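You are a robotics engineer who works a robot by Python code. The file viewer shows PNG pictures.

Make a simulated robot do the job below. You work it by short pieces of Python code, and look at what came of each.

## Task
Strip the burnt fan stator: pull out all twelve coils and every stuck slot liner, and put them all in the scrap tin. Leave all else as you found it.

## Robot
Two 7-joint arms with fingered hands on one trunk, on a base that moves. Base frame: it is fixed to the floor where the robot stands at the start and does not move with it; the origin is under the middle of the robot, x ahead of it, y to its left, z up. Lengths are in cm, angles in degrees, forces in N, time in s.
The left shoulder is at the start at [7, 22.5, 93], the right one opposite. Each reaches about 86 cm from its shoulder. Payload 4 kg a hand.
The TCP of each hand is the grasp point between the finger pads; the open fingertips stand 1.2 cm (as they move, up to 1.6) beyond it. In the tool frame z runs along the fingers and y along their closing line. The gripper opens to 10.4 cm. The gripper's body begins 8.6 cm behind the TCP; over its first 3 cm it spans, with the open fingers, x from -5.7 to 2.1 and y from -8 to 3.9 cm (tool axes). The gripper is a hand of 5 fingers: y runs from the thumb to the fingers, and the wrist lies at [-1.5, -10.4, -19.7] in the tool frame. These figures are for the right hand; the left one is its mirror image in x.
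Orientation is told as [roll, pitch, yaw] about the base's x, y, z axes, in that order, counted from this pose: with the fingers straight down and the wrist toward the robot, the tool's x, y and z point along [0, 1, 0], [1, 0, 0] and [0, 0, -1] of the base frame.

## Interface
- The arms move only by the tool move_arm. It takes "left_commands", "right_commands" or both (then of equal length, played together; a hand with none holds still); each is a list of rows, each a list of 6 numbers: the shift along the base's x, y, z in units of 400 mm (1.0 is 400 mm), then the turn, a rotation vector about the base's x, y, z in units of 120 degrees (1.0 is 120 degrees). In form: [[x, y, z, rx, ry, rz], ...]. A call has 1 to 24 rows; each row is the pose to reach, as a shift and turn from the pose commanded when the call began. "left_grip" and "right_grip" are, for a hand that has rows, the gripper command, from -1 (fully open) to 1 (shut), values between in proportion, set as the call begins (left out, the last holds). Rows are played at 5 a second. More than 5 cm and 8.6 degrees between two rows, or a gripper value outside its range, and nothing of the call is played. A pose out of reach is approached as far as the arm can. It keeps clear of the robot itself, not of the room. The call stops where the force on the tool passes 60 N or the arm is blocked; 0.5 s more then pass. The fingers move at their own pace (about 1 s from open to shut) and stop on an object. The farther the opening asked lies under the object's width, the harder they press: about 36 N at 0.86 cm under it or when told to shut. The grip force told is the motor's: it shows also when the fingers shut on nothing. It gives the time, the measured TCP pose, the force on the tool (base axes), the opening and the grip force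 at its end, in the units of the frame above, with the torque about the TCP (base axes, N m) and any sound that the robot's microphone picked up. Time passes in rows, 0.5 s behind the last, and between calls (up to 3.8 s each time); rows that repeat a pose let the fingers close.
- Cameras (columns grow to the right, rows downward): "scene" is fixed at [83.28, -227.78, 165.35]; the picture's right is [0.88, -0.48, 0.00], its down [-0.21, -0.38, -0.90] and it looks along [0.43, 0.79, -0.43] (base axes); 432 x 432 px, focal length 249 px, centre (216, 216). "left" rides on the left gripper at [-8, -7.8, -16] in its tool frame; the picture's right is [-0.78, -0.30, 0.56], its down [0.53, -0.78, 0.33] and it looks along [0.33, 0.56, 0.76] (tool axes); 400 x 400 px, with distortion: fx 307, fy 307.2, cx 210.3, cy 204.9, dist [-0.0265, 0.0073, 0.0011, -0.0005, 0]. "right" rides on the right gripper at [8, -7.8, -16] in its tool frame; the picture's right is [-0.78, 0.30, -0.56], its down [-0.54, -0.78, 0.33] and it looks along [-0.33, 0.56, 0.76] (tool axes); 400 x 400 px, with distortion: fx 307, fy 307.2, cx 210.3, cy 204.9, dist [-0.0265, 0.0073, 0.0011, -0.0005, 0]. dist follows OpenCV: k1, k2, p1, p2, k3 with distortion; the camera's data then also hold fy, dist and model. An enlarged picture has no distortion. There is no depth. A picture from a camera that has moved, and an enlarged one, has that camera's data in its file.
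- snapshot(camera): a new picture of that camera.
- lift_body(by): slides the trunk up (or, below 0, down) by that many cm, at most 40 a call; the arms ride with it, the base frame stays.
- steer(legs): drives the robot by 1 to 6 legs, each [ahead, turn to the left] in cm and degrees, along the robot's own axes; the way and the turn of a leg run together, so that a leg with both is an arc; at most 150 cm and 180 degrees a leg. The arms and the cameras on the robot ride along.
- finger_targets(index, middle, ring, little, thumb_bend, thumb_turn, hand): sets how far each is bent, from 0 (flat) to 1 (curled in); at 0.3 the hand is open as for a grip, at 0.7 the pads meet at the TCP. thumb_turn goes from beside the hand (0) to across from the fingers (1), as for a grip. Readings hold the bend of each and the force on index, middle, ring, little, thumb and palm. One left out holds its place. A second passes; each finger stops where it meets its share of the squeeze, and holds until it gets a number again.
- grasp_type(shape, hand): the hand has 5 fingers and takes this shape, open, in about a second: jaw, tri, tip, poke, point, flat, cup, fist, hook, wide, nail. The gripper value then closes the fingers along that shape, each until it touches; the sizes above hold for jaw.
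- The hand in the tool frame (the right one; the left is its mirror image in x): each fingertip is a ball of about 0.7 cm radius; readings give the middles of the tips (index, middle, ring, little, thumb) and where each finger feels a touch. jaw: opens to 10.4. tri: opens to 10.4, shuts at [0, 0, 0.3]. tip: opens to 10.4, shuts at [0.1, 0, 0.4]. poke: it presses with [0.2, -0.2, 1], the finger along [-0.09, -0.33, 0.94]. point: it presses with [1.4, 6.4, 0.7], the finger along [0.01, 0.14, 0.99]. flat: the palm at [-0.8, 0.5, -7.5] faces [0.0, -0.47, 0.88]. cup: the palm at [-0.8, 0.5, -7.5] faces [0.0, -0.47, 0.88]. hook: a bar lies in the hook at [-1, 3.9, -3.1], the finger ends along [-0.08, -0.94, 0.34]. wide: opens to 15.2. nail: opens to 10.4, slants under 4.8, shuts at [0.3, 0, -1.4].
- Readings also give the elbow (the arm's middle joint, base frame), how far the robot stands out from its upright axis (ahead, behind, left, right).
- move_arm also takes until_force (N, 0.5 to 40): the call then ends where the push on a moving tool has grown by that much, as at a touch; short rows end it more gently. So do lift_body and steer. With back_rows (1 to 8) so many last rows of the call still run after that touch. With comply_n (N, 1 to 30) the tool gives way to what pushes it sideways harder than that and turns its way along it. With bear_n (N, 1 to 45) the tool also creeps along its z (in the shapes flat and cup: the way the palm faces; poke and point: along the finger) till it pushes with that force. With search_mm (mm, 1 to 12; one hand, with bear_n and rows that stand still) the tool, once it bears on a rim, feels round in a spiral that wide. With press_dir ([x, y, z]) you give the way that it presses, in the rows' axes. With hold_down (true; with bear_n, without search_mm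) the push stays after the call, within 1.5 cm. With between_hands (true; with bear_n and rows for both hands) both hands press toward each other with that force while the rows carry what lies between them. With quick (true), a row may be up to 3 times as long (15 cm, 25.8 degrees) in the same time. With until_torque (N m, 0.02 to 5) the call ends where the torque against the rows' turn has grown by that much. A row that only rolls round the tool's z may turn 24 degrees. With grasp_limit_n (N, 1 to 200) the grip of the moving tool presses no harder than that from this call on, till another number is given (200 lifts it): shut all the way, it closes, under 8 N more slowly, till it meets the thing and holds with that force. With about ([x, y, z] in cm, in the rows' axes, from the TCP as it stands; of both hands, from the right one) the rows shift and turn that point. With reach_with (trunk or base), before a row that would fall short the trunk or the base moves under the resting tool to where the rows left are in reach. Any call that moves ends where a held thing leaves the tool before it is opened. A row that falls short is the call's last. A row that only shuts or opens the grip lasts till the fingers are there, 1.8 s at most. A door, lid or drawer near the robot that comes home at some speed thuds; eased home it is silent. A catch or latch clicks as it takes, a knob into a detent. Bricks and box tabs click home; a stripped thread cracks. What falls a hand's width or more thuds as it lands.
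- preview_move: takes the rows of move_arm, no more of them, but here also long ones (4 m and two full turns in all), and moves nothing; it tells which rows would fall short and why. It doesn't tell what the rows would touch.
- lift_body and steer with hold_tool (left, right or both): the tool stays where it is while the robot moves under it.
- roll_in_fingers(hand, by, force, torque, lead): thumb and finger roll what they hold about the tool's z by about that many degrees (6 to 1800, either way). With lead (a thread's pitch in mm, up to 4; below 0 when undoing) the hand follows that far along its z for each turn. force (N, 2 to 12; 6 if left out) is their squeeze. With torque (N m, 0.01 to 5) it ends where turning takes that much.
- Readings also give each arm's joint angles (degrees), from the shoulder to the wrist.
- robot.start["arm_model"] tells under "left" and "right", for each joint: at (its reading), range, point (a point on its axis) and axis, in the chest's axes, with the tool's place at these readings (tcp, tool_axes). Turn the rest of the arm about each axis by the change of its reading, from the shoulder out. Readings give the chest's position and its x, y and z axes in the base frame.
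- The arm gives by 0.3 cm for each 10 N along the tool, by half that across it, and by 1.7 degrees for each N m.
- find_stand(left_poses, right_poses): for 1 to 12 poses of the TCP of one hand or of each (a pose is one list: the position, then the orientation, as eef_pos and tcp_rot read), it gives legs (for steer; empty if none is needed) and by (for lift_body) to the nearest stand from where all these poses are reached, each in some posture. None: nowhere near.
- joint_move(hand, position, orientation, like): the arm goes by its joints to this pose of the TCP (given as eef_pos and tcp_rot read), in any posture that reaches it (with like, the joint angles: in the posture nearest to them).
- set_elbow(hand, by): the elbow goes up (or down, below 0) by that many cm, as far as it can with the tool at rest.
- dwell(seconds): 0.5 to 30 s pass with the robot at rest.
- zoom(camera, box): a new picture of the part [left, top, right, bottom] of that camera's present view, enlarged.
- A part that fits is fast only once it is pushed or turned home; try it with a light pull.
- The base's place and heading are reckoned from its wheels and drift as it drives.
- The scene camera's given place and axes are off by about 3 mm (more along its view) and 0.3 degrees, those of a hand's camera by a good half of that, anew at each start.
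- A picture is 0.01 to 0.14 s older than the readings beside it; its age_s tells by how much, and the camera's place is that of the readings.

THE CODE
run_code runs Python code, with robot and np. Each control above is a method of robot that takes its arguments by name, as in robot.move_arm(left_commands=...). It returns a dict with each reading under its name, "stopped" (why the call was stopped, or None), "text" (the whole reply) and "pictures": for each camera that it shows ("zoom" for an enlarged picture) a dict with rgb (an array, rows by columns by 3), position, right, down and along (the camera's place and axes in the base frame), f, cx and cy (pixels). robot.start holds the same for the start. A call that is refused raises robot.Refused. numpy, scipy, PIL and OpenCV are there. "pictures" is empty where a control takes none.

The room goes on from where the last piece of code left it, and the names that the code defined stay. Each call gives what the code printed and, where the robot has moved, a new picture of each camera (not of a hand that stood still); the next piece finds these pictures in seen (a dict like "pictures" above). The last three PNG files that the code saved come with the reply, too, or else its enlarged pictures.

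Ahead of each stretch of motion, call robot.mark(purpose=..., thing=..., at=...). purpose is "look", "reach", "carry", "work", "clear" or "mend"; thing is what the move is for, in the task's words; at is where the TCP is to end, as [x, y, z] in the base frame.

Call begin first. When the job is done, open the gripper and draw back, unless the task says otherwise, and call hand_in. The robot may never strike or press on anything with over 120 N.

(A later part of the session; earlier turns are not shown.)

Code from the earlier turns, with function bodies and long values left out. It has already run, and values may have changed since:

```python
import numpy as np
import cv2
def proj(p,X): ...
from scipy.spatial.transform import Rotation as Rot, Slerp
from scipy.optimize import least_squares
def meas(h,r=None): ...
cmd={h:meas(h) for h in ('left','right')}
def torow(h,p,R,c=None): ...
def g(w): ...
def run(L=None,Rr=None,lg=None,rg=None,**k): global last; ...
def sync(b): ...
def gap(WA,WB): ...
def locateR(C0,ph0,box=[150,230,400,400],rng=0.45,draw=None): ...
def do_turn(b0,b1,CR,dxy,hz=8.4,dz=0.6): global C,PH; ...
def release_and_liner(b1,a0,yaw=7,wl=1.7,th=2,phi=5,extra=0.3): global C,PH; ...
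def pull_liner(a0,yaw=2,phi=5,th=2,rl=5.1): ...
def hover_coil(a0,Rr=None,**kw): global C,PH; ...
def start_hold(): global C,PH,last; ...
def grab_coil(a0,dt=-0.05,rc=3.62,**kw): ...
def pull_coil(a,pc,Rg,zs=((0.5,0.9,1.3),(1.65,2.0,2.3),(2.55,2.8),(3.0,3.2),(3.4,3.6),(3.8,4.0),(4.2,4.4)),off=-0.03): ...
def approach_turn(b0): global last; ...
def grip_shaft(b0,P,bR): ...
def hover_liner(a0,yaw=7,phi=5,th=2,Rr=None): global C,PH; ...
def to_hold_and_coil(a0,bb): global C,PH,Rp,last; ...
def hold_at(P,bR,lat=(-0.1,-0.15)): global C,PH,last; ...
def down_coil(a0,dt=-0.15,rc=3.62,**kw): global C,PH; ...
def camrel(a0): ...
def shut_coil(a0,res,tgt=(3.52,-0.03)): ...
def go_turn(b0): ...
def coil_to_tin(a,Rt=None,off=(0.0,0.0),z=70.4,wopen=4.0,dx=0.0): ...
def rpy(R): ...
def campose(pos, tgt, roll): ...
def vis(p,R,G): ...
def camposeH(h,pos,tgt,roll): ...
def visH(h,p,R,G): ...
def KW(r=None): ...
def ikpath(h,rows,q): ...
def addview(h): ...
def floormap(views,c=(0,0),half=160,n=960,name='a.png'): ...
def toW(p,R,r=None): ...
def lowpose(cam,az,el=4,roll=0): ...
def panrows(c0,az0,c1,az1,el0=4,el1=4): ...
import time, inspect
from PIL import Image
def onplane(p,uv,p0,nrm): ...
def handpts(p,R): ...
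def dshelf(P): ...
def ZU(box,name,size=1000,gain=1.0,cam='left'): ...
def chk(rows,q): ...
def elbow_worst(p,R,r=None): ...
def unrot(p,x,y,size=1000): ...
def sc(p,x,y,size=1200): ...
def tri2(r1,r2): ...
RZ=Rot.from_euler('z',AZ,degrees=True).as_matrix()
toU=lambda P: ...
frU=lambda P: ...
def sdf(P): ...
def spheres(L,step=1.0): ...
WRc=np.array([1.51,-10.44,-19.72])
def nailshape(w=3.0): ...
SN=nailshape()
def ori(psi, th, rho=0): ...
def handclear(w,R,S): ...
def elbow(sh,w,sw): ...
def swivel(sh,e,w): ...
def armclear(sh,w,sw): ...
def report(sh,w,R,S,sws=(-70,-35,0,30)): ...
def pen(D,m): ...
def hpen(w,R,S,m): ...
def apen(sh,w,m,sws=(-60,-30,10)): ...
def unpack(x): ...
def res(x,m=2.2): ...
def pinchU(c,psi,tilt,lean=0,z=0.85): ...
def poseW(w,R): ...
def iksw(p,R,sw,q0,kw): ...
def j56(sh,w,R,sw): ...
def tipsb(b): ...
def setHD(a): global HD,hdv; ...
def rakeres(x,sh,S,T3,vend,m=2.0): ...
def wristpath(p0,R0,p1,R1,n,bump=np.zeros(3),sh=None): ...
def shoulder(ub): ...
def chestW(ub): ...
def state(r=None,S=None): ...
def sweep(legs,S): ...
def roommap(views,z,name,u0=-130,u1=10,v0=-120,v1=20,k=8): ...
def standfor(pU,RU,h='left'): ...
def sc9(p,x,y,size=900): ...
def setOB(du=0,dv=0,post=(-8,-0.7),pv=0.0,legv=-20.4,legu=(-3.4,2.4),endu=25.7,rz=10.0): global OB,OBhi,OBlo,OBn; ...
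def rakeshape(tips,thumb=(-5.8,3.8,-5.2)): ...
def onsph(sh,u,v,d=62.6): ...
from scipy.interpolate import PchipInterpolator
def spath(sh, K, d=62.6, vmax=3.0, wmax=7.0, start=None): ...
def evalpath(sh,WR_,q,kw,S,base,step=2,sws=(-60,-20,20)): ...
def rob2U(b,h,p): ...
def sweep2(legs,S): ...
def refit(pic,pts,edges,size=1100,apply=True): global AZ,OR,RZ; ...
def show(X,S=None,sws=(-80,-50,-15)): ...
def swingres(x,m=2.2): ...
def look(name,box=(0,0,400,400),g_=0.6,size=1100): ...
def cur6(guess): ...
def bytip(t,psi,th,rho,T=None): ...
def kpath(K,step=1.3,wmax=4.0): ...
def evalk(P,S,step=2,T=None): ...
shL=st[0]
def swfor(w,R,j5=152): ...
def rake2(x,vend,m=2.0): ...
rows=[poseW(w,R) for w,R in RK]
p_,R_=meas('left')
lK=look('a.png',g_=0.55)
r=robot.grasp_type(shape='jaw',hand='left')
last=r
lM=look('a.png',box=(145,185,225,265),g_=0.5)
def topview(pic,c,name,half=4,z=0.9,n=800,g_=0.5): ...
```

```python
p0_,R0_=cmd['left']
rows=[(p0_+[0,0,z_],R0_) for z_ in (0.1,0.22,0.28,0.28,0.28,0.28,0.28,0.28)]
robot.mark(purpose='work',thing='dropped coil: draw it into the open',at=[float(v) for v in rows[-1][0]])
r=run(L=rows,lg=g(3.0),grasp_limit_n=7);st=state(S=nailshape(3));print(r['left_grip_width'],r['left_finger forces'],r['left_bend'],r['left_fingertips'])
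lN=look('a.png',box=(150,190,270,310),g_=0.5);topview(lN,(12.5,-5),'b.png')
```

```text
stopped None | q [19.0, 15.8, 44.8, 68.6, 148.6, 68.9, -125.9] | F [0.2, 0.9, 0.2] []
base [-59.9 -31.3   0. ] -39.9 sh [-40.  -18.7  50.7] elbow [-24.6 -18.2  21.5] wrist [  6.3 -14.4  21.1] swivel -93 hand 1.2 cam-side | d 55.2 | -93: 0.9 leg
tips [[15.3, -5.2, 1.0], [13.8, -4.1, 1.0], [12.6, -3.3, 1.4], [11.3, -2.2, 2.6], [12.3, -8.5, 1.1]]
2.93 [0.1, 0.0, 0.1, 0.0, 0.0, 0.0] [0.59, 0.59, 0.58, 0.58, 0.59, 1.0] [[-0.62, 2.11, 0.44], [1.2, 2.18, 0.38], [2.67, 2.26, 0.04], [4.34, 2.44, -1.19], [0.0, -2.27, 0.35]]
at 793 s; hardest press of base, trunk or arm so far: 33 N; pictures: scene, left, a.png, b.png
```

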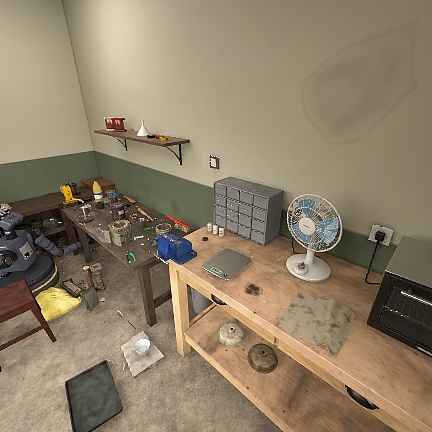

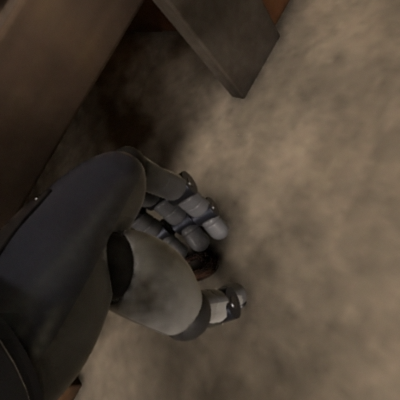

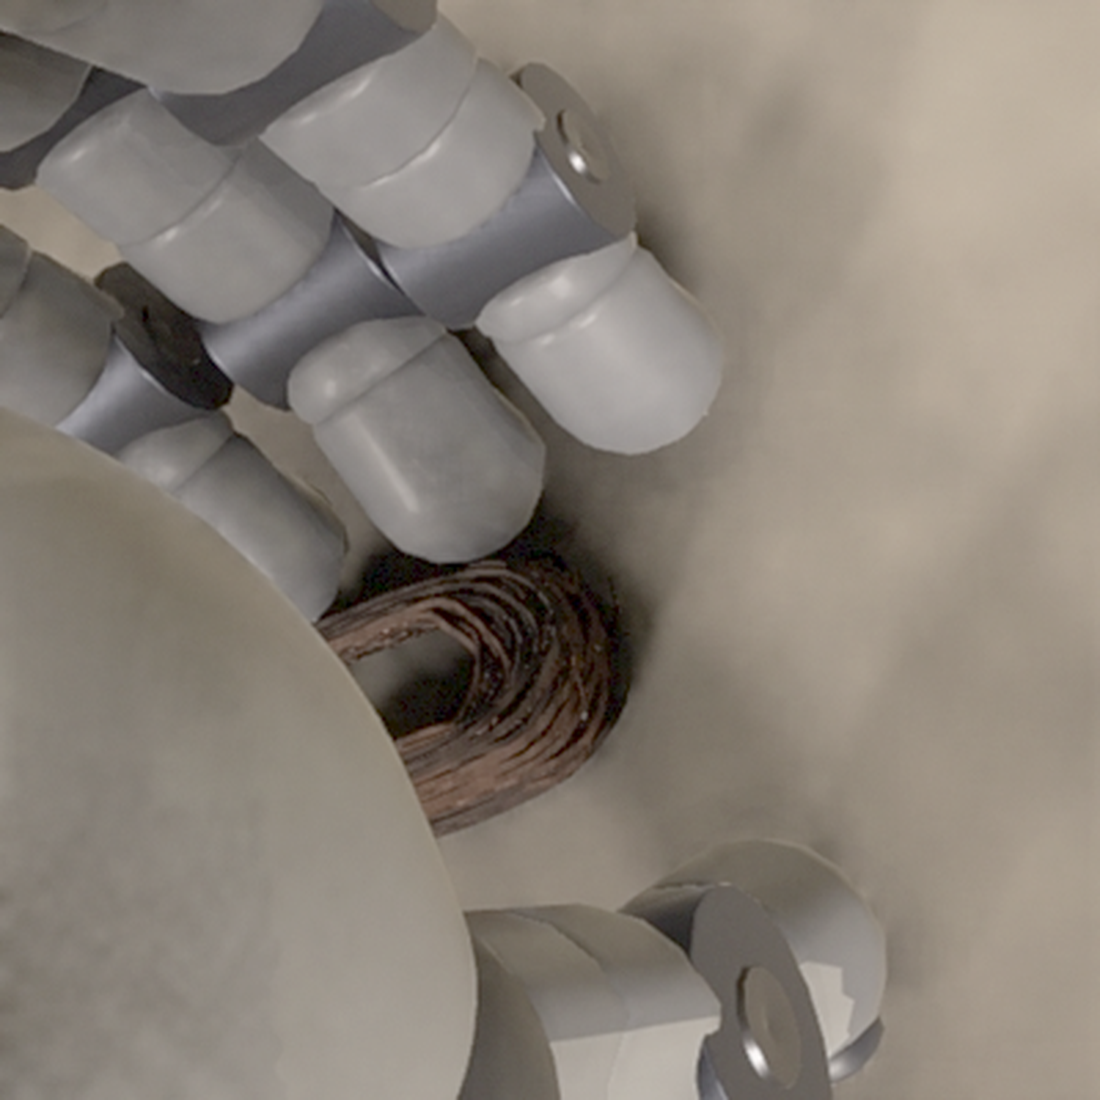

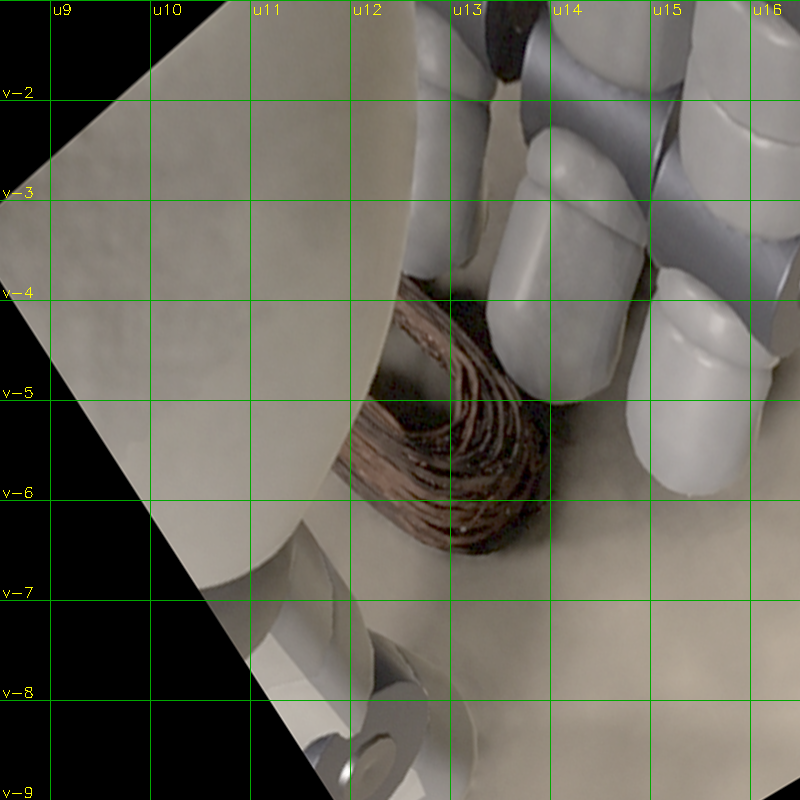

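```python
cC=(12.75,-4.75)
for psi in (47,55,62):
    b=[]
    for tilt in (0,-6,-12,-18):
        w,R=pinchU(cC,psi,tilt,z=0.9);sw=swfor(w,R,150);b.append((tilt,float(handclear(w,R,SN)[:,:-1].min().round(1)),round(sw),round(j56(shL,w,R,sw)[0]),float(armclear(shL,w,sw-8).min().round(1)),round(float(np.linalg.norm(w-shL)))))
    print('  ',psi,b)
p0_,R0_=cmd['left'];dv=RZ@np.array([0.0,0.5,0])
rows=[(p0_+dv*s+[0,0,1.1*s],R0_) for s in (0.4,0.8,1)]
w,R=toU(rows[-1][1]@WRc+rows[-1][0]),RZ.T@R0_;print(report(shL,w,R,nailshape(9),(-95,-102)))
robot.mark(purpose='reach',thing='dropped coil: nail pinch',at=[float(v) for v in rows[-1][0]])
r=run(L=rows);st=state(S=nailshape(3))
r=robot.grasp_type(shape='nail',hand='left');last=r;print(r['left_bend'],r['left_fingertips'],r['left_finger forces'])
lO=look('a.png',box=(130,170,270,310),g_=0.5);topview(lO,(12.5,-5),'b.png')
```

```text
47 [(0, 1.1, -95, 152, 2.7, 55), (-6, 1.3, -95, 158, 4.1, 54), (-12, 1.5, -95, 164, 5.3, 54), (-18, 1.8, -95, 171, 3.9, 53)]
   55 [(0, 1.3, -91, 150, 2.1, 56), (-6, 1.6, -95, 152, 3.0, 55), (-12, 1.9, -95, 156, 4.0, 54), (-18, 2.2, -95, 162, 5.1, 53)]
   62 [(0, 1.5, -86, 150, 1.7, 56), (-6, 1.8, -91, 150, 2.4, 55), (-12, 2.1, -95, 151, 2.9, 54), (-18, 2.5, -95, 155, 3.8, 54)]
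hand 1.4 palm-rail | d 54.6 | -95: 1.2 leg -102: 0.5 leg
stopped None | q [20.7, 14.5, 48.3, 70.5, 146.6, 69.0, -129.8] | F [-0.5, 0.1, 0.4] []
base [-59.9 -31.3   0. ] -39.9 sh [-40.  -18.7  50.7] elbow [-24.4 -19.3  21.8] wrist [  6.3 -13.8  22.4] swivel -98 hand 1.6 palm-rail | d 54.6 | -98: 0.7 leg
tips [[15.4, -4.7, 2.3], [13.8, -3.6, 2.3], [12.6, -2.7, 2.6], [11.3, -1.6, 3.8], [12.3, -8.0, 2.3]]
[0.32, 0.91, 0.93, 0.93, 0.31, 0.97] [[-0.04, 5.57, 0.3], [0.84, -0.21, -4.42], [2.52, -0.68, -5.02], [3.78, -0.73, -5.75], [0.03, -5.68, 0.19]] [0.0, 0.0, 0.1, 0.0, 0.0, 0.0]
at 795 s; hardest press of base, trunk or arm so far: 33 N; pictures: scene, left, a.png, b.png
```

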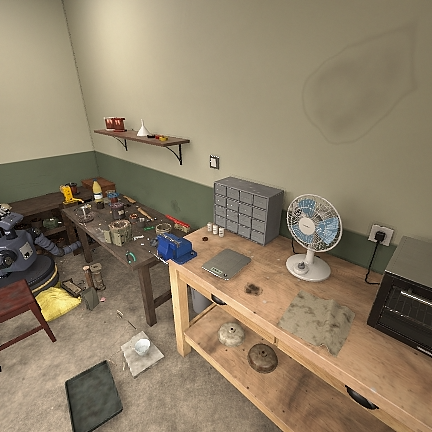

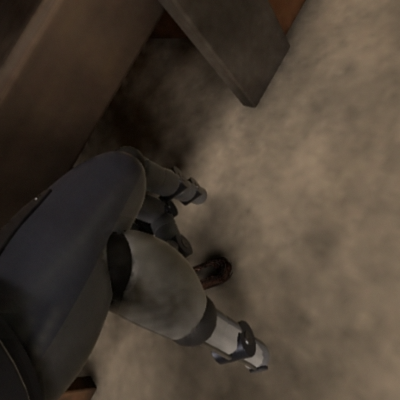

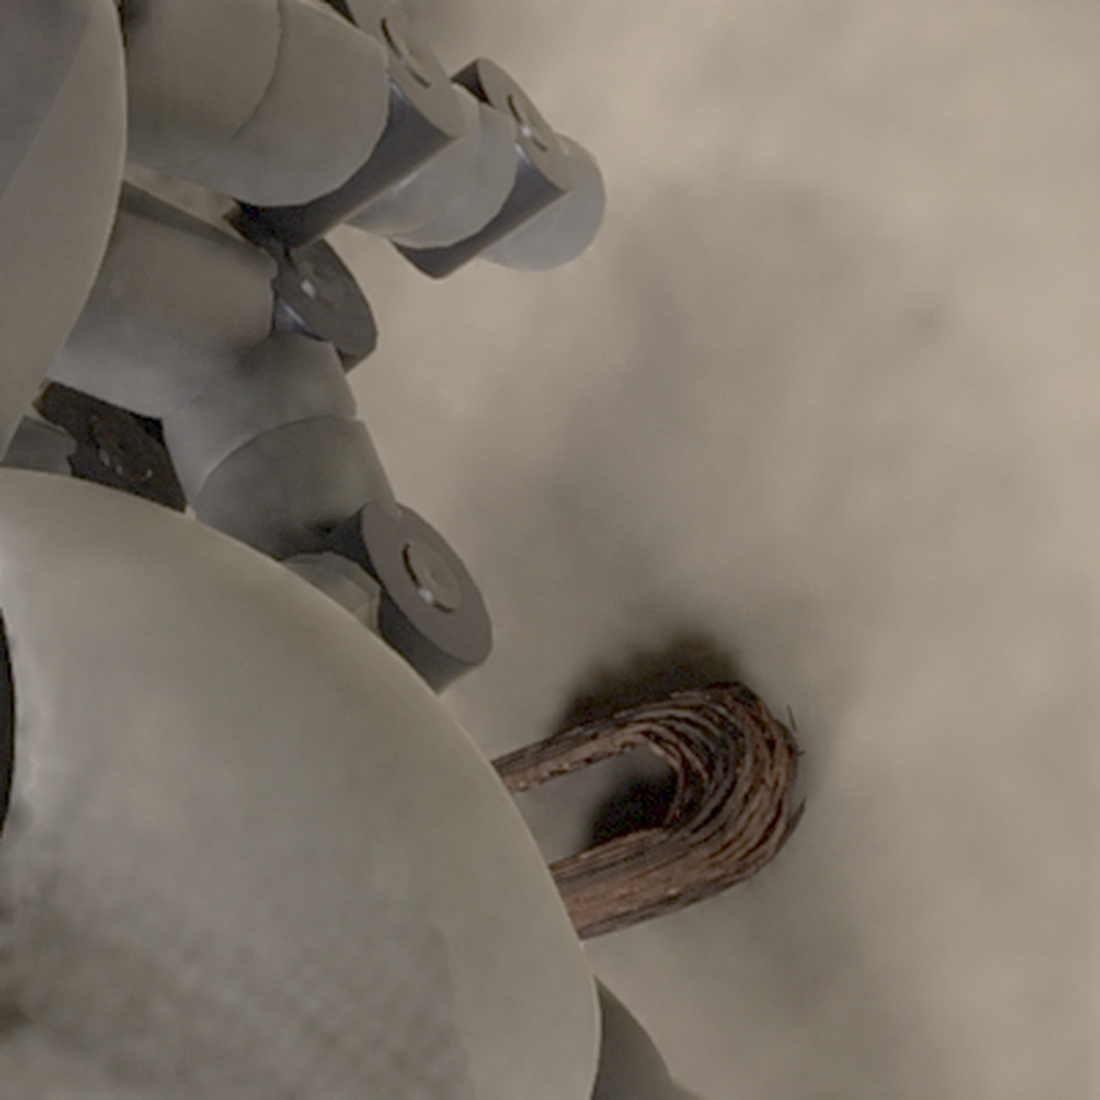

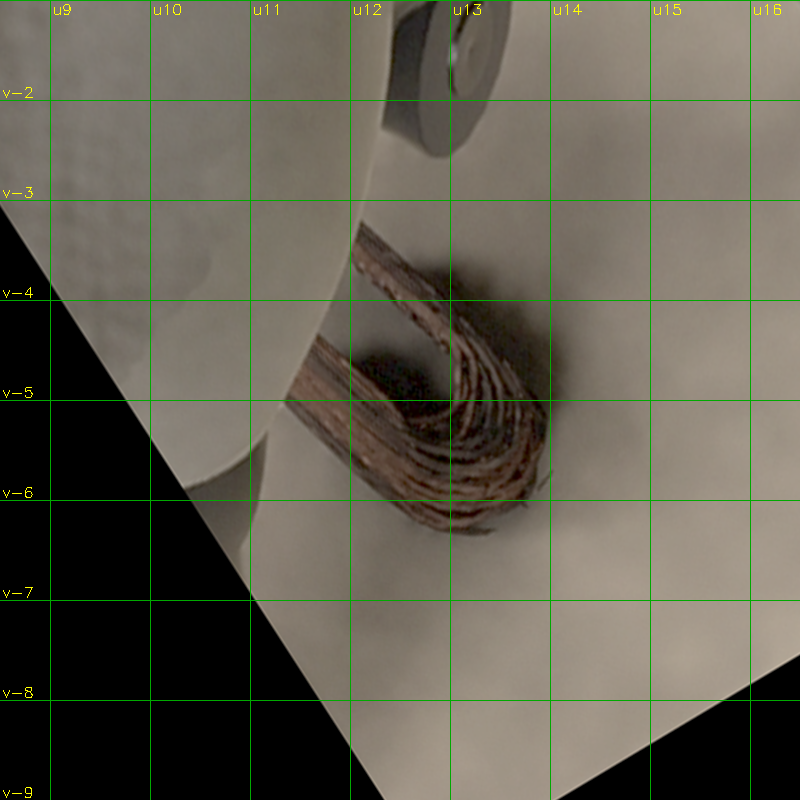

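```python
p0_,R0_=cmd['left'];m0=toU(p0_+R0_@np.array([-0.25,0,-1.46]));print(m0.round(2));RU0=RZ.T@R0_
KP=np.array([[m0[0],m0[1],m0[2],55,-1.1],[13.75,-6.1,3.7,54,-5],[13.5,-5.55,2.1,52,-7],[12.9,-4.9,1.3,51,-7],[12.55,-4.55,1.1,51,-7]])
f_=PchipInterpolator([0,5,8,10,12],KP);PN=[pinchU(y[:2],y[3],y[4],z=y[2]) for y in f_(np.arange(1,13))]
SN=nailshape(3.2);print(evalk(PN,SN,step=2,T=np.array([-0.25,0,-1.46])),np.degrees(Rot.from_matrix(PN[0][1]@RU0.T).magnitude()))
rows=[poseW(w,R) for w,R in PN];pv=robot.preview_move(left_commands=[torow('left',*w) for w in rows])['text'];print(pv)
if pv.startswith('every row'):
    robot.mark(purpose='reach',thing='dropped coil: nail pinch',at=[float(v) for v in rows[-1][0]])
    r=run(L=rows,lg=g(3.2),until_force=3);st=state(S=SN);print(r['left_grip_width'],r['left_finger forces'],r['left_fingertips'])
    lP=look('a.png',box=(160,195,280,315),g_=0.5);topview(lP,(12.5,-5),'b.png')
```

```text
[13.71 -6.12  3.94]
[  5.8 -13.3  22.1] [13.7 -6.1  3.9] [  20.   14.   49.   71.  149.   68. -131.] 0.0 hand 1.3 palm-rail | d 54.3 | -122: -1.2 leg -97: 1.4 leg -72: 3.5 leg
[  5.4 -13.   22. ] [13.7 -6.1  3.8] [  19.   14.   49.   72.  150.   66. -131.] 0.0 hand 1.2 palm-rail | d 54.1 | -122: -0.9 leg -97: 1.8 leg -72: 3.8 leg
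[  4.9 -12.6  21.7] [13.8 -6.1  3.7] [  18.   14.   50.   73.  152.   65. -132.] 0.0 hand 1.0 palm-rail | d 53.8 | -122: -0.4 leg -97: 2.2 leg -72: 4.1 leg
[  4.2 -11.8  20.6] [13.6 -5.8  2.7] [  17.   14.   51.   72.  154.   62. -133.] 0.0 hand 0.8 palm-rail | d 54.0 | -121: 0.5 leg -96: 3.0 leg -71: 4.9 leg
[  3.6 -10.9  19.5] [13.2 -5.2  1.6] [  15.   14.   51.   72.  156.   60. -134.] 0.0 hand 1.0 fing-floor | d 54.2 | -119: 1.6 leg -94: 3.9 leg -69: 5.7 leg
[  3.  -10.3  19.1] [12.7 -4.7  1.2] [  14.   14.   52.   72.  157.   59. -134.] 0.0 hand 0.6 fing-floor | d 54.1 | -119: 2.2 leg -94: 4.4 leg -69: 6.1 post
[  2.9 -10.2  19. ] [12.6 -4.6  1.1] [  14.   14.   52.   72.  157.   59. -135.] 0.0 hand 0.5 fing-floor | d 54.1 | -119: 2.3 leg -94: 4.5 leg -69: 6.0 post
0.4935591587283057 1.4475820217390367
every row is in reach
left fingertips at the last pose, as now bent (base frame): [[78.6, 65.5, -0.6], [75.1, 60.6, 3.9], [73.4, 60.8, 4.4], [72.2, 61.1, 4.9], [74.5, 54.9, -0.6]]
stopped None | q [13.9, 13.6, 51.7, 72.2, 157.0, 58.9, -134.3] | F [-0.3, -0.3, 0.1] []
base [-59.9 -31.3   0. ] -39.9 sh [-40.  -18.7  50.7] elbow [-27.3 -17.4  20.1] wrist [  2.9 -10.3  18.9] swivel -94 hand 0.4 fing-floor | d 54.1 | -94: 4.4 leg
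tips [[14.0, -2.8, 1.0], [11.2, -3.9, 4.2], [9.6, -3.1, 4.8], [8.7, -2.4, 5.3], [11.0, -6.4, 1.1]]
3.28 [0.1, 0.0, 0.0, 0.1, 0.0, 0.0] [[-0.24, 2.28, -1.4], [0.91, -0.4, -4.73], [2.51, -0.71, -5.54], [3.64, -0.78, -6.23], [-0.1, -2.43, -1.51]]
at 798 s; hardest press of base, trunk or arm so far: 33 N; pictures: scene, left, a.png, b.png
```

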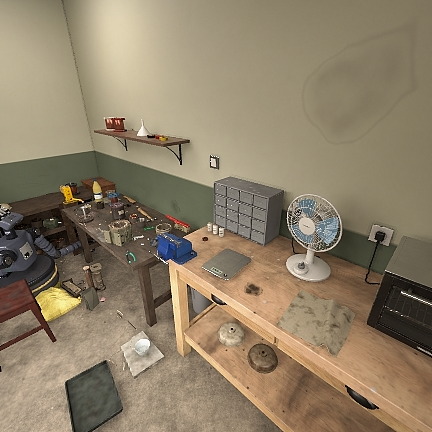

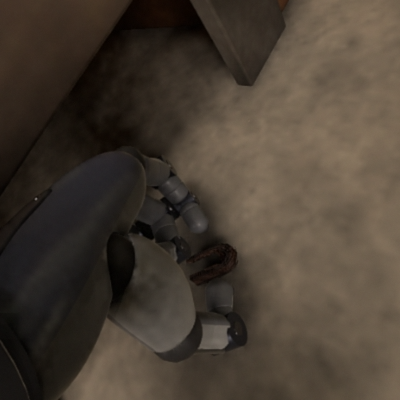

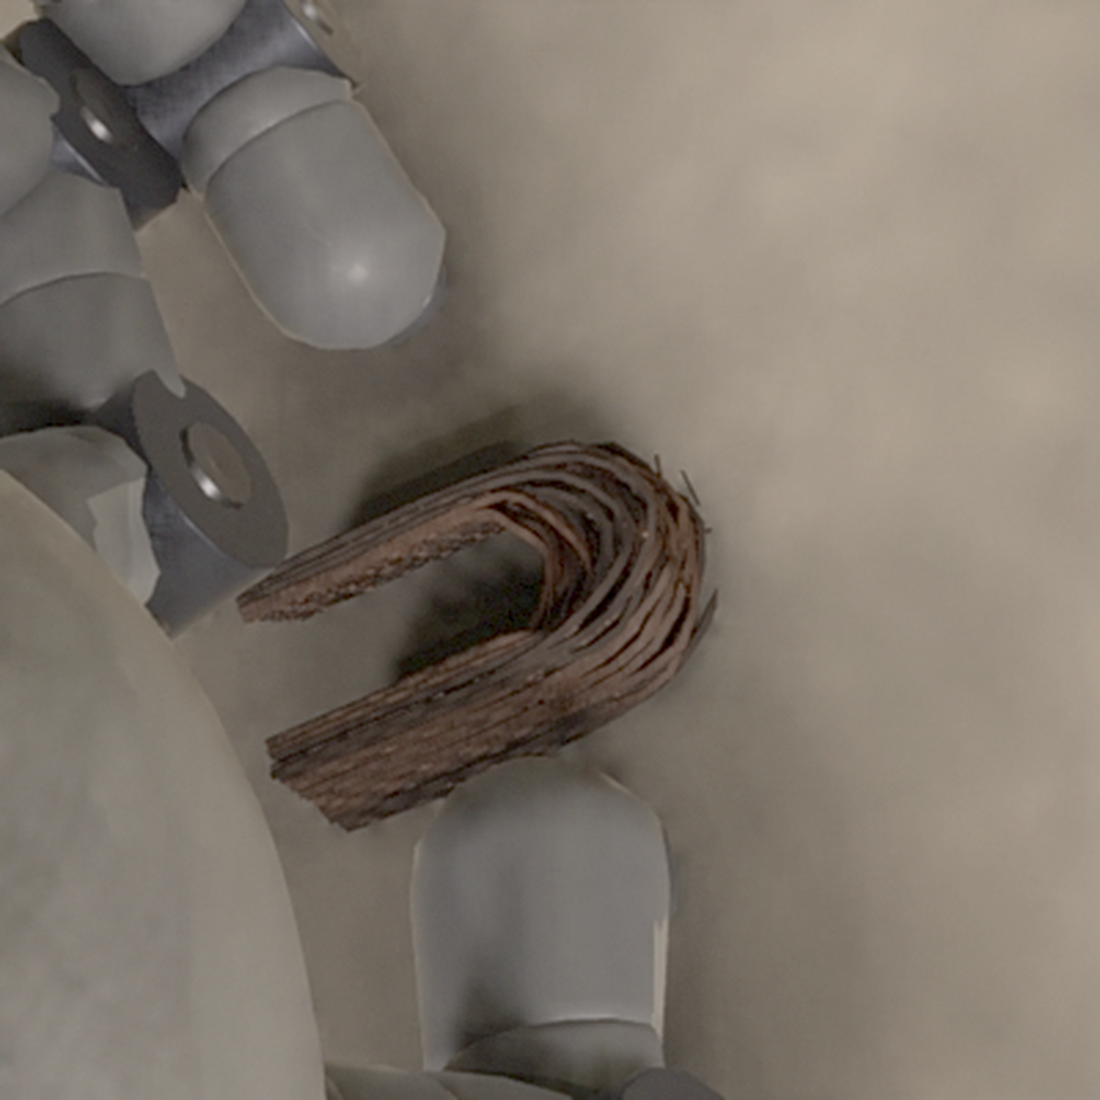

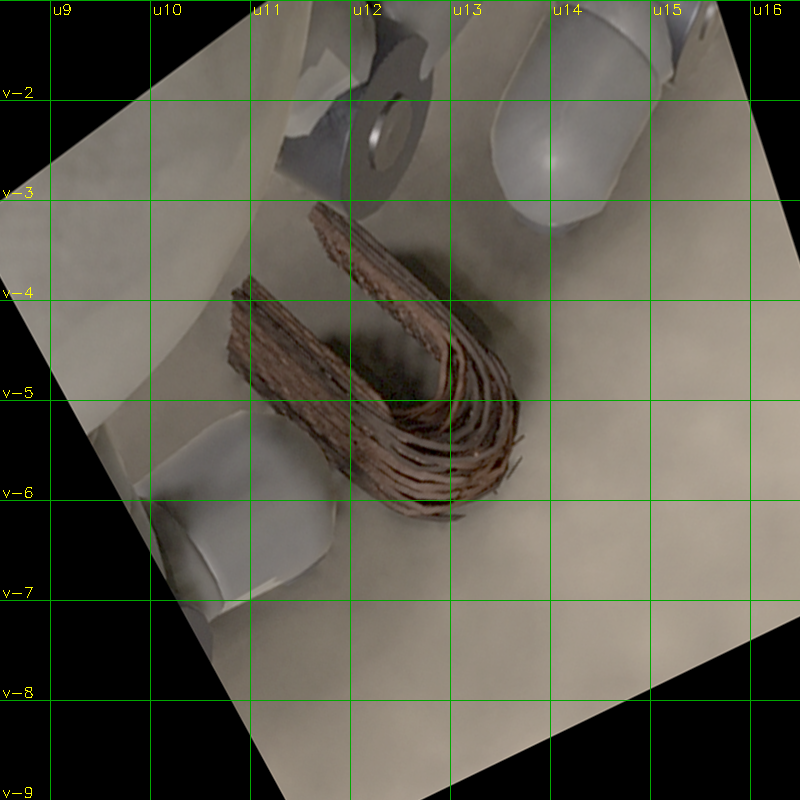

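```python
p0_,R0_=cmd['left'];sv=RZ@np.array([-0.07,-0.12,0])
rows=[(p0_+sv*min(1,k/2)-[0,0,0.13*k],R0_) for k in range(1,6)]
robot.mark(purpose='reach',thing='dropped coil: nail pinch',at=[float(v) for v in rows[-1][0]])
r=run(L=rows,until_force=2.2);st=state(S=SN);print(r['left_finger forces'],r['left_fingertips'],r['left_eef_pos'],cmd['left'][0].round(2))
p0_,R0_=cmd['left']
r=run(L=[(p0_,R0_)]*7,lg=1.0,grasp_limit_n=7);st=state(S=SN);print(r['left_grip_width'],r['left_grip_force'],r['left_finger forces'],r['left_fingertips'])
lQ=look('a.png',box=(160,195,280,315),g_=0.5)
```

```text
stopped stopped in row 5 (left hand): the force on the tool changed by as much as was asked; the commanded pose now lies on the row's line, as far along as the tool got | q [13.9, 13.4, 51.6, 71.8, 156.7, 58.5, -133.9] | F [-0.2, 0.6, 0.2] []
base [-59.9 -31.3   0. ] -40.0 sh [-40.  -18.7  50.7] elbow [-27.1 -17.1  20.2] wrist [  2.9 -10.5  18.7] swivel -93 hand 0.2 fing-floor | d 54.2 | -93: 4.3 leg
tips [[14.0, -3.0, 0.7], [11.1, -4.1, 3.9], [9.6, -3.3, 4.5], [8.7, -2.6, 5.1], [10.9, -6.6, 0.8]]
[0.1, 0.1, 0.0, 0.1, 0.8, 0.0] [[-0.24, 2.28, -1.4], [0.91, -0.4, -4.73], [2.51, -0.71, -5.54], [3.64, -0.78, -6.23], [-0.1, -2.43, -1.51]] [76.66, 60.11, -0.7] [76.51 60.19 -0.7 ]
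stopped None | q [13.7, 13.5, 51.7, 72.0, 156.9, 58.5, -134.1] | F [-0.1, -1.5, 3.6] []
base [-59.9 -31.3   0. ] -40.0 sh [-40.  -18.7  50.8] elbow [-27.3 -17.1  20.4] wrist [  2.9 -10.4  18.7] swivel -93 hand 0.2 fing-floor | d 54.2 | -93: 4.4 leg
tips [[13.4, -3.8, 0.6], [11.0, -3.9, 5.0], [9.5, -3.2, 5.5], [8.6, -2.3, 5.8], [11.6, -6.0, 0.7]]
1.31 7.3 [7.8, 0.1, 0.0, 0.0, 8.7, 0.0] [[-0.3, 1.29, -1.25], [0.95, -0.27, -5.8], [2.48, -0.65, -6.53], [3.67, -0.57, -7.01], [-0.29, -1.55, -1.42]]
at 802 s; hardest press of base, trunk or arm so far: 33 N; pictures: scene, left, a.png
```

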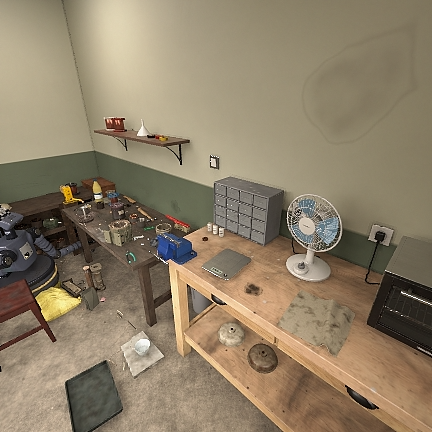

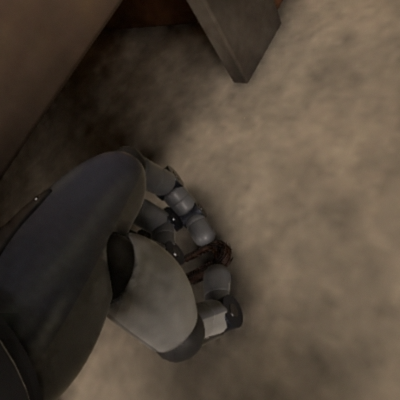

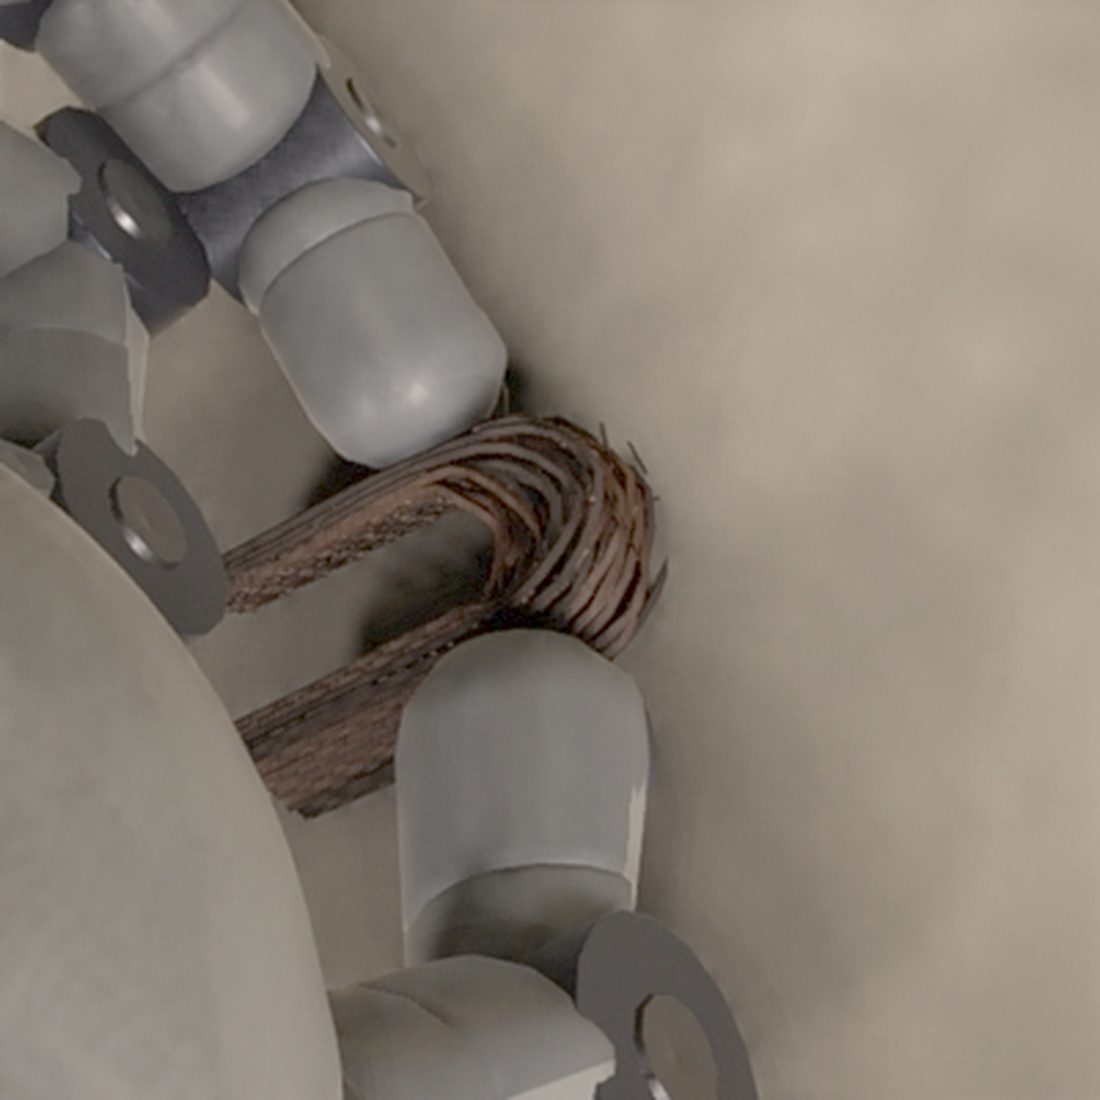

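```python
p0_,R0_=cmd['left'];SN=nailshape(1.5)
rows=[(p0_+RZ@np.array(d_),R0_) for d_ in [(0,0,0.3),(0,-0.2,0.8),(0.2,-0.8,1.4),(0.4,-1.5,2.0)]]
print([report(shL,toU(R@WRc+p),RZ.T@R,SN,(-100,)) for p,R in rows])
robot.mark(purpose='carry',thing='dropped coil: off the floor',at=[float(v) for v in rows[-1][0]])
r=run(L=rows);st=state(S=SN);print(r['left_grip_width'],r['left_grip_force'],r['left_finger forces'])
lR=look('a.png',box=(160,195,280,315),g_=0.5)
y0=cur6([51,0,5]);print(y0.round(1))
```

```text
['hand 0.5 fing-floor | d 54.0 | -100: 4.0 leg', 'hand 1.0 fing-floor | d 53.7 | -100: 3.8 leg', 'hand 0.8 palm-rail | d 53.4 | -100: 3.3 leg', 'hand 1.0 palm-rail | d 53.1 | -100: 2.7 leg']
stopped None | q [15.0, 12.6, 50.4, 75.3, 155.8, 62.2, -134.2] | F [0.5, 0.6, -0.4] []
base [-59.9 -31.3   0. ] -40.0 sh [-40.  -18.7  50.7] elbow [-26.7 -18.1  20.4] wrist [  3.3 -12.   20.6] swivel -95 hand 1.2 palm-rail | d 53.2 | -95: 2.9 leg
tips [[13.8, -5.3, 2.6], [11.4, -5.5, 7.0], [10.0, -4.6, 7.5], [9.0, -3.9, 7.8], [12.0, -7.5, 2.7]]
1.28 7.1 [7.0, 0.0, 0.0, 0.0, 7.2, 0.0]
[  3.2 -11.8  20.7  43.8   0.4  10.1]
at 803 s; hardest press of base, trunk or arm so far: 33 N; pictures: scene, left, a.png
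```

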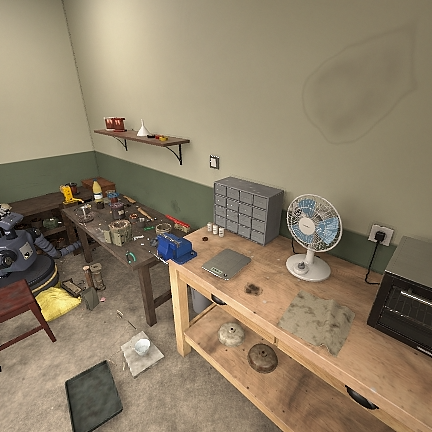

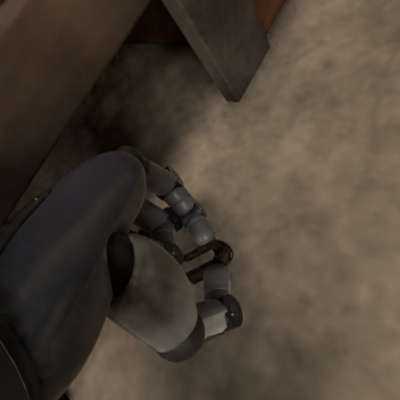

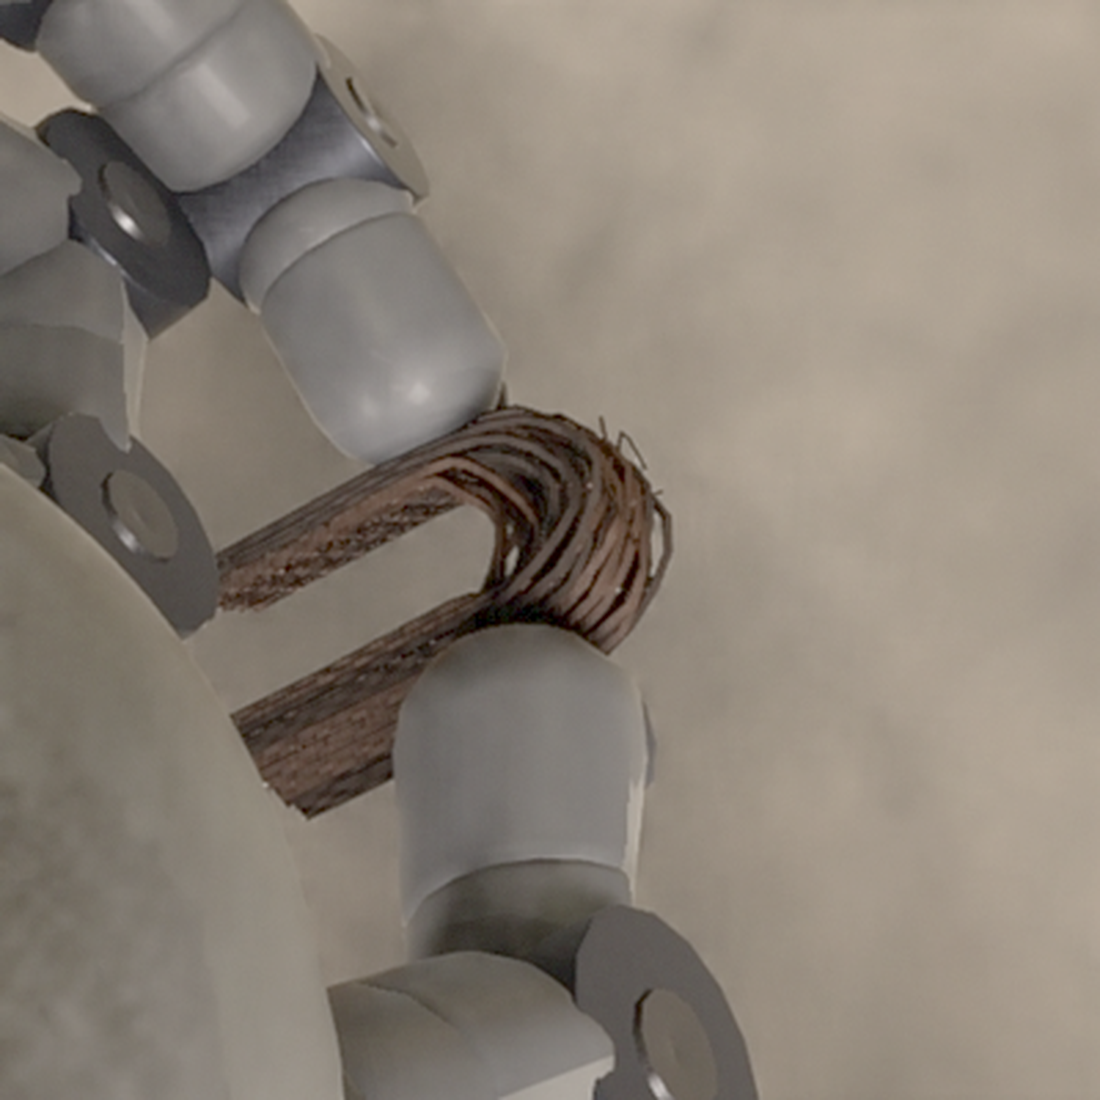

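```python
shL=st[0];yE=np.array([2.8,-10.0,8.0,4,42,58]);NI=4
def exres(x,m=2.5):
    X=np.vstack([y0,x.reshape(-1,6),yE]);r=[];n=len(X)-1
    Xs=np.vstack([np.array([(X[i]+X[i+1])/2,X[i+1]]) for i in range(n)])[:-1]
    for k,y in enumerate(Xs):
        w=y[:3];R=ori(*y[3:]);sw=swfor(w,R,155);hi=sw+10 if sw<-36 else 0
        r+=[hpen(w,R,SN,m)**1.5,0.6*apen(shL,w,m,(-100,hi,(hi-100)/2))**1.5,[2*max(np.linalg.norm(w-shL)-62.5,0)],[0.15*max(25-j56(shL,w,R,-70)[1],0)]]
    sc_=np.array([1,1,1,.3,.3,.2]);r.append(0.05*(np.diff(X,axis=0)*sc_).ravel());r.append(0.2*(np.diff(X,2,axis=0)*sc_).ravel())
    return np.concatenate([np.ravel(v) for v in r])
x0=np.ravel([y0+(yE-y0)*s for s in np.linspace(0,1,NI+2)[1:-1]]);s_=least_squares(exres,x0,max_nfev=20);XE=np.vstack([y0,s_.x.reshape(-1,6),yE]);print(XE.round(1))
EX=kpath(XE,1.8,5);print(len(EX),evalk(EX,SN,step=2,T=np.array([-0.25,0,-1.46])));print([float(armclear(shL,w,-15).min().round(1)) for w,R in EX])
rows=[poseW(w,R) for w,R in EX];pv=robot.preview_move(left_commands=[torow('left',*w) for w in rows])['text'];print(pv)
```

```text
[[  3.2 -11.8  20.7  43.8   0.4  10.1]
 [  5.3 -12.4  17.3  34.   12.2  35.3]
 [  7.2 -12.5  12.9  29.9  27.7  48. ]
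 [  6.8 -12.2   9.9  25.4  40.9  55.3]
 [  5.2 -11.2   8.3  15.9  45.6  58.2]
 [  2.8 -10.    8.    4.   42.   58. ]]
[  3.6 -12.   20.2] [14.4 -6.6  2.8] [  16.   13.   51.   73.  156.   58. -131.] 0.0 hand 1.5 palm-rail | d 53.7 | -121: 0.8 leg -96: 2.8 leg -71: 4.7 leg
[  4.4 -12.2  18.9] [17.4 -7.2  3. ] [  18.   13.   53.   69.  155.   49. -124.] 0.0 hand 2.2 fing-floor | d 55.1 | -124: -0.0 leg -99: 2.4 leg -74: 4.2 leg
[  5.4 -12.4  17.1] [20.6 -7.6  3.3] [  21.   13.   54.   62.  151.   37. -116.] 0.0 hand 2.3 fing-floor | d 56.8 | -127: -0.6 leg -102: 1.7 leg -77: 3.8 leg
[  6.6 -12.5  15. ] [23.7 -7.5  3.7] [  25.   15.   58.   53.  141.   22. -106.] 0.0 hand 2.2 fing-end | d 59.0 | -133: -0.8 leg -108: 1.0 leg -83: 3.0 leg
[  7.2 -12.5  12.7] [26.  -7.5  4.6] [  36.   14.   80.   43.  122.    1. -106.] 0.0 hand 2.2 fing-end | d 61.0 | -159: -2.1 leg -134: -0.5 leg -109: 1.2 leg
[  7.  -12.4  10.8] [27.1 -7.8  6. ] [  38.   17.   89.   36.  124.  -15. -115.] 0.0 hand 2.2 fing-end | d 62.1 | -169: -1.5 leg -144: -0.5 leg -119: 1.0 leg
[  6.2 -11.8   8.9] [27.1 -9.3  6.8] [  35.   19.   86.   31.  124.  -25. -109.] 0.0 hand 3.3 fing-floor | d 62.7 | -163: -0.1 leg -138: 0.8 leg -113: 2.1 leg
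[  4.5 -10.9   8.1] [ 25.5 -11.7   6.6] [ 29.  17.  74.  36. 120. -27. -91.] 0.0 hand 2.9 fing-floor | d 62.1 | -147: 1.4 leg -122: 2.4 leg -97: 3.6 leg
[  2.8 -10.    8. ] [ 23.4 -13.8   5.3] [ 21.  16.  62.  42. 114. -24. -73.] 0.0 hand 1.7 fing-floor | d 61.1 | -130: 2.7 leg -105: 4.2 leg -80: 5.5 leg
17 1.494190199870526
[-4.4, -3.9, -3.3, -2.6, -1.8, -0.8, 0.5, 1.9, 2.9, 3.7, 4.6, 4.9, 5.2, 5.2, 4.1, 2.9, 2.1]
every row is in reach
left fingertips at the last pose, as now bent (base frame): [[90.5, 55.8, 5.7], [85.5, 56.3, 6.1], [84.5, 57.0, 4.9], [83.7, 57.7, 4.1], [89.1, 53.4, 4.8]]
at 803 s; hardest press of base, trunk or arm so far: 33 N; pictures: scene
```

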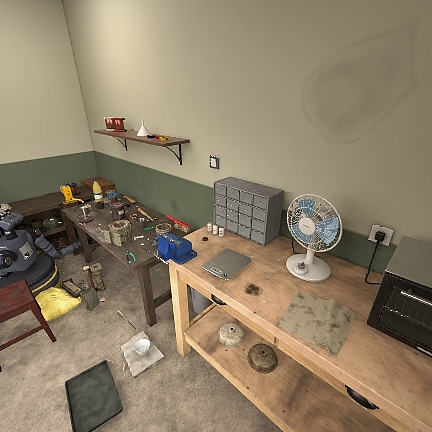

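```python
yE=np.array([3.6,-10.0,8.2,4,46,58]);NI=5
def exres2(x,m=2.0):
    X=np.vstack([y0,x.reshape(-1,6),yE]);r=[];n=len(X)-1
    Xs=np.vstack([np.array([(X[i]+X[i+1])/2,X[i+1]]) for i in range(n)])[:-1]
    for k,y in enumerate(Xs):
        w=y[:3];R=ori(*y[3:]);sw=swfor(w,R,155);hi=sw+10 if sw<-36 else -10
        j5_,j6_=j56(shL,w,R,-90);s=(k+1)/(len(Xs)+1)
        r+=[hpen(w,R,SN,m)**1.5,0.6*apen(shL,w,m,(-100,hi,(hi-100)/2))**1.5,[2*max(np.linalg.norm(w-shL)-62.5,0)],[0.25*max(min(30,24+30*(1-s))-j6_,0)],[0.02*(((j5_+90)%360-90)-(150-165*s))]]
    sc_=np.array([1,1,1,.3,.3,.2]);r.append(0.05*(np.diff(X,axis=0)*sc_).ravel());r.append(0.15*(np.diff(X,2,axis=0)*sc_).ravel())
    return np.concatenate([np.ravel(v) for v in r])
x0=np.ravel([(4.5,-13.3,17,44,12,18),(5.5,-13.6,13,42,26,25),(5,-13.3,10,36,40,38),(4.5,-12.3,8.6,26,46,48),(4,-11,8.3,15,47,54)]);s_=least_squares(exres2,x0,max_nfev=20);XE=np.vstack([y0,s_.x.reshape(-1,6),yE]);print(XE.round(1))
EX=kpath(XE,1.8,5);print(len(EX),evalk(EX,SN,step=1,T=np.array([-0.25,0,-1.46])));print([float(armclear(shL,w,-15).min().round(1)) for w,R in EX])
rows=[poseW(w,R) for w,R in EX];pv=robot.preview_move(left_commands=[torow('left',*w) for w in rows])['text'];print(pv)
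```

```text
[[  3.2 -11.8  20.7  43.8   0.4  10.1]
 [  5.9 -12.9  14.8  43.3  20.   38.5]
 [  4.9 -13.5  10.5  43.4  34.   48.7]
 [  3.6 -13.5   8.2  39.5  41.7  52.8]
 [  3.5 -12.9   7.   32.   46.9  55.4]
 [  3.7 -11.6   7.   19.9  48.6  57.1]
 [  3.6 -10.    8.2   4.   46.   58. ]]
[  3.9 -11.9  20. ] [14.4 -6.   2.7] [  16.   13.   51.   73.  154.   58. -129.] 0.0 hand 1.2 palm-rail | d 54.0 | -121: 0.6 leg -96: 2.8 leg -71: 4.7 leg
[  4.5 -12.1  19.3] [15.9 -5.8  2.7] [  18.   13.   52.   69.  151.   54. -124.] 0.0 hand 1.3 palm-rail | d 54.9 | -123: 0.1 leg -98: 2.6 leg -73: 4.4 leg
[  5.  -12.3  18.5] [17.3 -5.6  2.7] [  19.   13.   53.   66.  148.   49. -118.] 0.0 hand 1.5 palm-rail | d 55.7 | -124: -0.2 leg -99: 2.2 leg -74: 4.1 leg
[  5.4 -12.5  17.6] [18.6 -5.4  2.8] [  20.   14.   53.   64.  144.   44. -112.] 0.0 hand 1.7 fing-floor | d 56.5 | -125: -0.5 leg -100: 1.9 leg -75: 3.9 leg
[  5.7 -12.6  16.8] [19.7 -5.1  2.9] [  21.   14.   54.   61.  139.   40. -105.] 0.0 hand 1.7 fing-floor | d 57.2 | -127: -0.7 leg -102: 1.5 leg -77: 3.6 leg
[  5.9 -12.8  15.8] [20.7 -4.8  3. ] [ 22.  14.  55.  58. 133.  35. -97.] 0.0 hand 1.7 fing-floor | d 58.0 | -128: -0.8 leg -103: 1.3 leg -78: 3.4 leg
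[  5.9 -12.9  14.8] [21.5 -4.6  3.2] [ 23.  14.  55.  55. 126.  31. -87.] 0.0 hand 1.8 fing-floor | d 58.6 | -129: -0.9 leg -104: 1.1 leg -79: 3.1 leg
[  5.8 -13.1  13.6] [22.  -4.3  3.4] [ 23.  15.  54.  52. 115.  28. -73.] 0.0 hand 1.8 fing-floor | d 59.3 | -128: -0.8 leg -103: 1.1 leg -78: 3.0 leg
[  5.5 -13.3  12.3] [22.4 -4.   3.7] [ 21.  16.  51.  49. 105.  27. -56.] 0.0 hand 1.7 fing-end | d 59.8 | -124: -0.4 leg -99: 1.4 leg -74: 3.0 leg
[  5.1 -13.4  11. ] [22.5 -3.8  4. ] [ 19.  18.  46.  47.  96.  29. -39.] 0.0 hand 1.7 fing-end | d 60.3 | -117: 0.2 leg -92: 1.9 leg -67: 3.2 leg
[  4.5 -13.5   9.7] [22.4 -3.7  4.4] [ 17.  20.  40.  45.  89.  32. -24.] 0.0 hand 1.7 fing-rail | d 60.7 | -110: 0.9 leg -85: 2.3 leg -60: 3.4 leg
[  3.7 -13.5   8.6] [22.4 -4.3  4.8] [ 15.  21.  34.  43.  83.  34. -12.] 0.0 hand 1.8 fing-rail | d 61.0 | -104: 1.5 leg -79: 2.5 leg -54: 3.4 leg
[  3.6 -13.4   7.6] [22.9 -5.2  5.3] [15. 24. 28. 40. 78. 35. -1.] 0.0 hand 2.0 fing-floor | d 61.5 | -97: 1.9 leg -72: 2.9 leg -47: 3.5 leg
[  3.5 -13.    7.1] [23.4 -6.1  5.7] [15. 26. 23. 37. 74. 36.  8.] 0.0 hand 2.2 fing-floor | d 61.9 | -91: 2.5 leg -66: 3.4 leg -41: 3.9 leg
[  3.6 -12.5   7. ] [24.  -7.3  6.1] [14. 28. 18. 36. 71. 35. 15.] 0.0 hand 2.5 fing-floor | d 62.1 | -85: 3.1 leg -60: 3.9 leg -35: 4.3 leg
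[  3.7 -12.    7. ] [24.5 -8.7  6.4] [14. 30. 13. 35. 68. 34. 23.] 0.0 hand 2.7 fing-floor | d 62.2 | -79: 3.8 leg -54: 4.5 leg -29: 4.9 leg
[  3.7 -11.5   7. ] [24.8 -9.9  6.5] [14. 32.  9. 35. 66. 33. 29.] 0.0 hand 2.8 fing-floor | d 62.3 | -74: 4.3 leg -49: 5.1 leg -24: 5.2 shelfin
[  3.7 -11.    7.2] [ 24.8 -11.2   6.7] [13. 33.  4. 35. 63. 32. 35.] 0.0 hand 2.9 fing-floor | d 62.2 | -68: 5.0 leg -43: 5.7 leg -18: 4.4 shelfin
[  3.7 -10.5   7.6] [ 24.7 -12.5   6.8] [11. 35.  1. 37. 62. 30. 40.] 0.0 hand 3.1 fing-floor | d 61.9 | -63: 5.6 leg -38: 5.4 shelfin -13: 3.5 shelfin
[  3.6 -10.    8.2] [ 24.3 -13.8   6.9] [10. 38. -3. 40. 60. 28. 45.] 0.0 hand 3.2 fing-floor | d 61.5 | -58: 6.1 post -33: 4.2 shelfin -8: 2.3 shelfin
20 1.1534780417454282
[-4.3, -3.5, -2.7, -2.0, -1.3, -0.5, 0.2, 1.0, 1.8, 2.5, 3.1, 3.4, 3.5, 3.9, 4.3, 4.7, 4.7, 4.3, 3.6, 2.7]
every row is in reach
left fingertips at the last pose, as now bent (base frame): [[91.4, 56.0, 7.4], [86.4, 56.6, 7.5], [85.4, 57.4, 6.2], [84.7, 58.0, 5.4], [90.0, 53.7, 6.3]]
at 803 s; hardest press of base, trunk or arm so far: 33 N; pictures: scene
```

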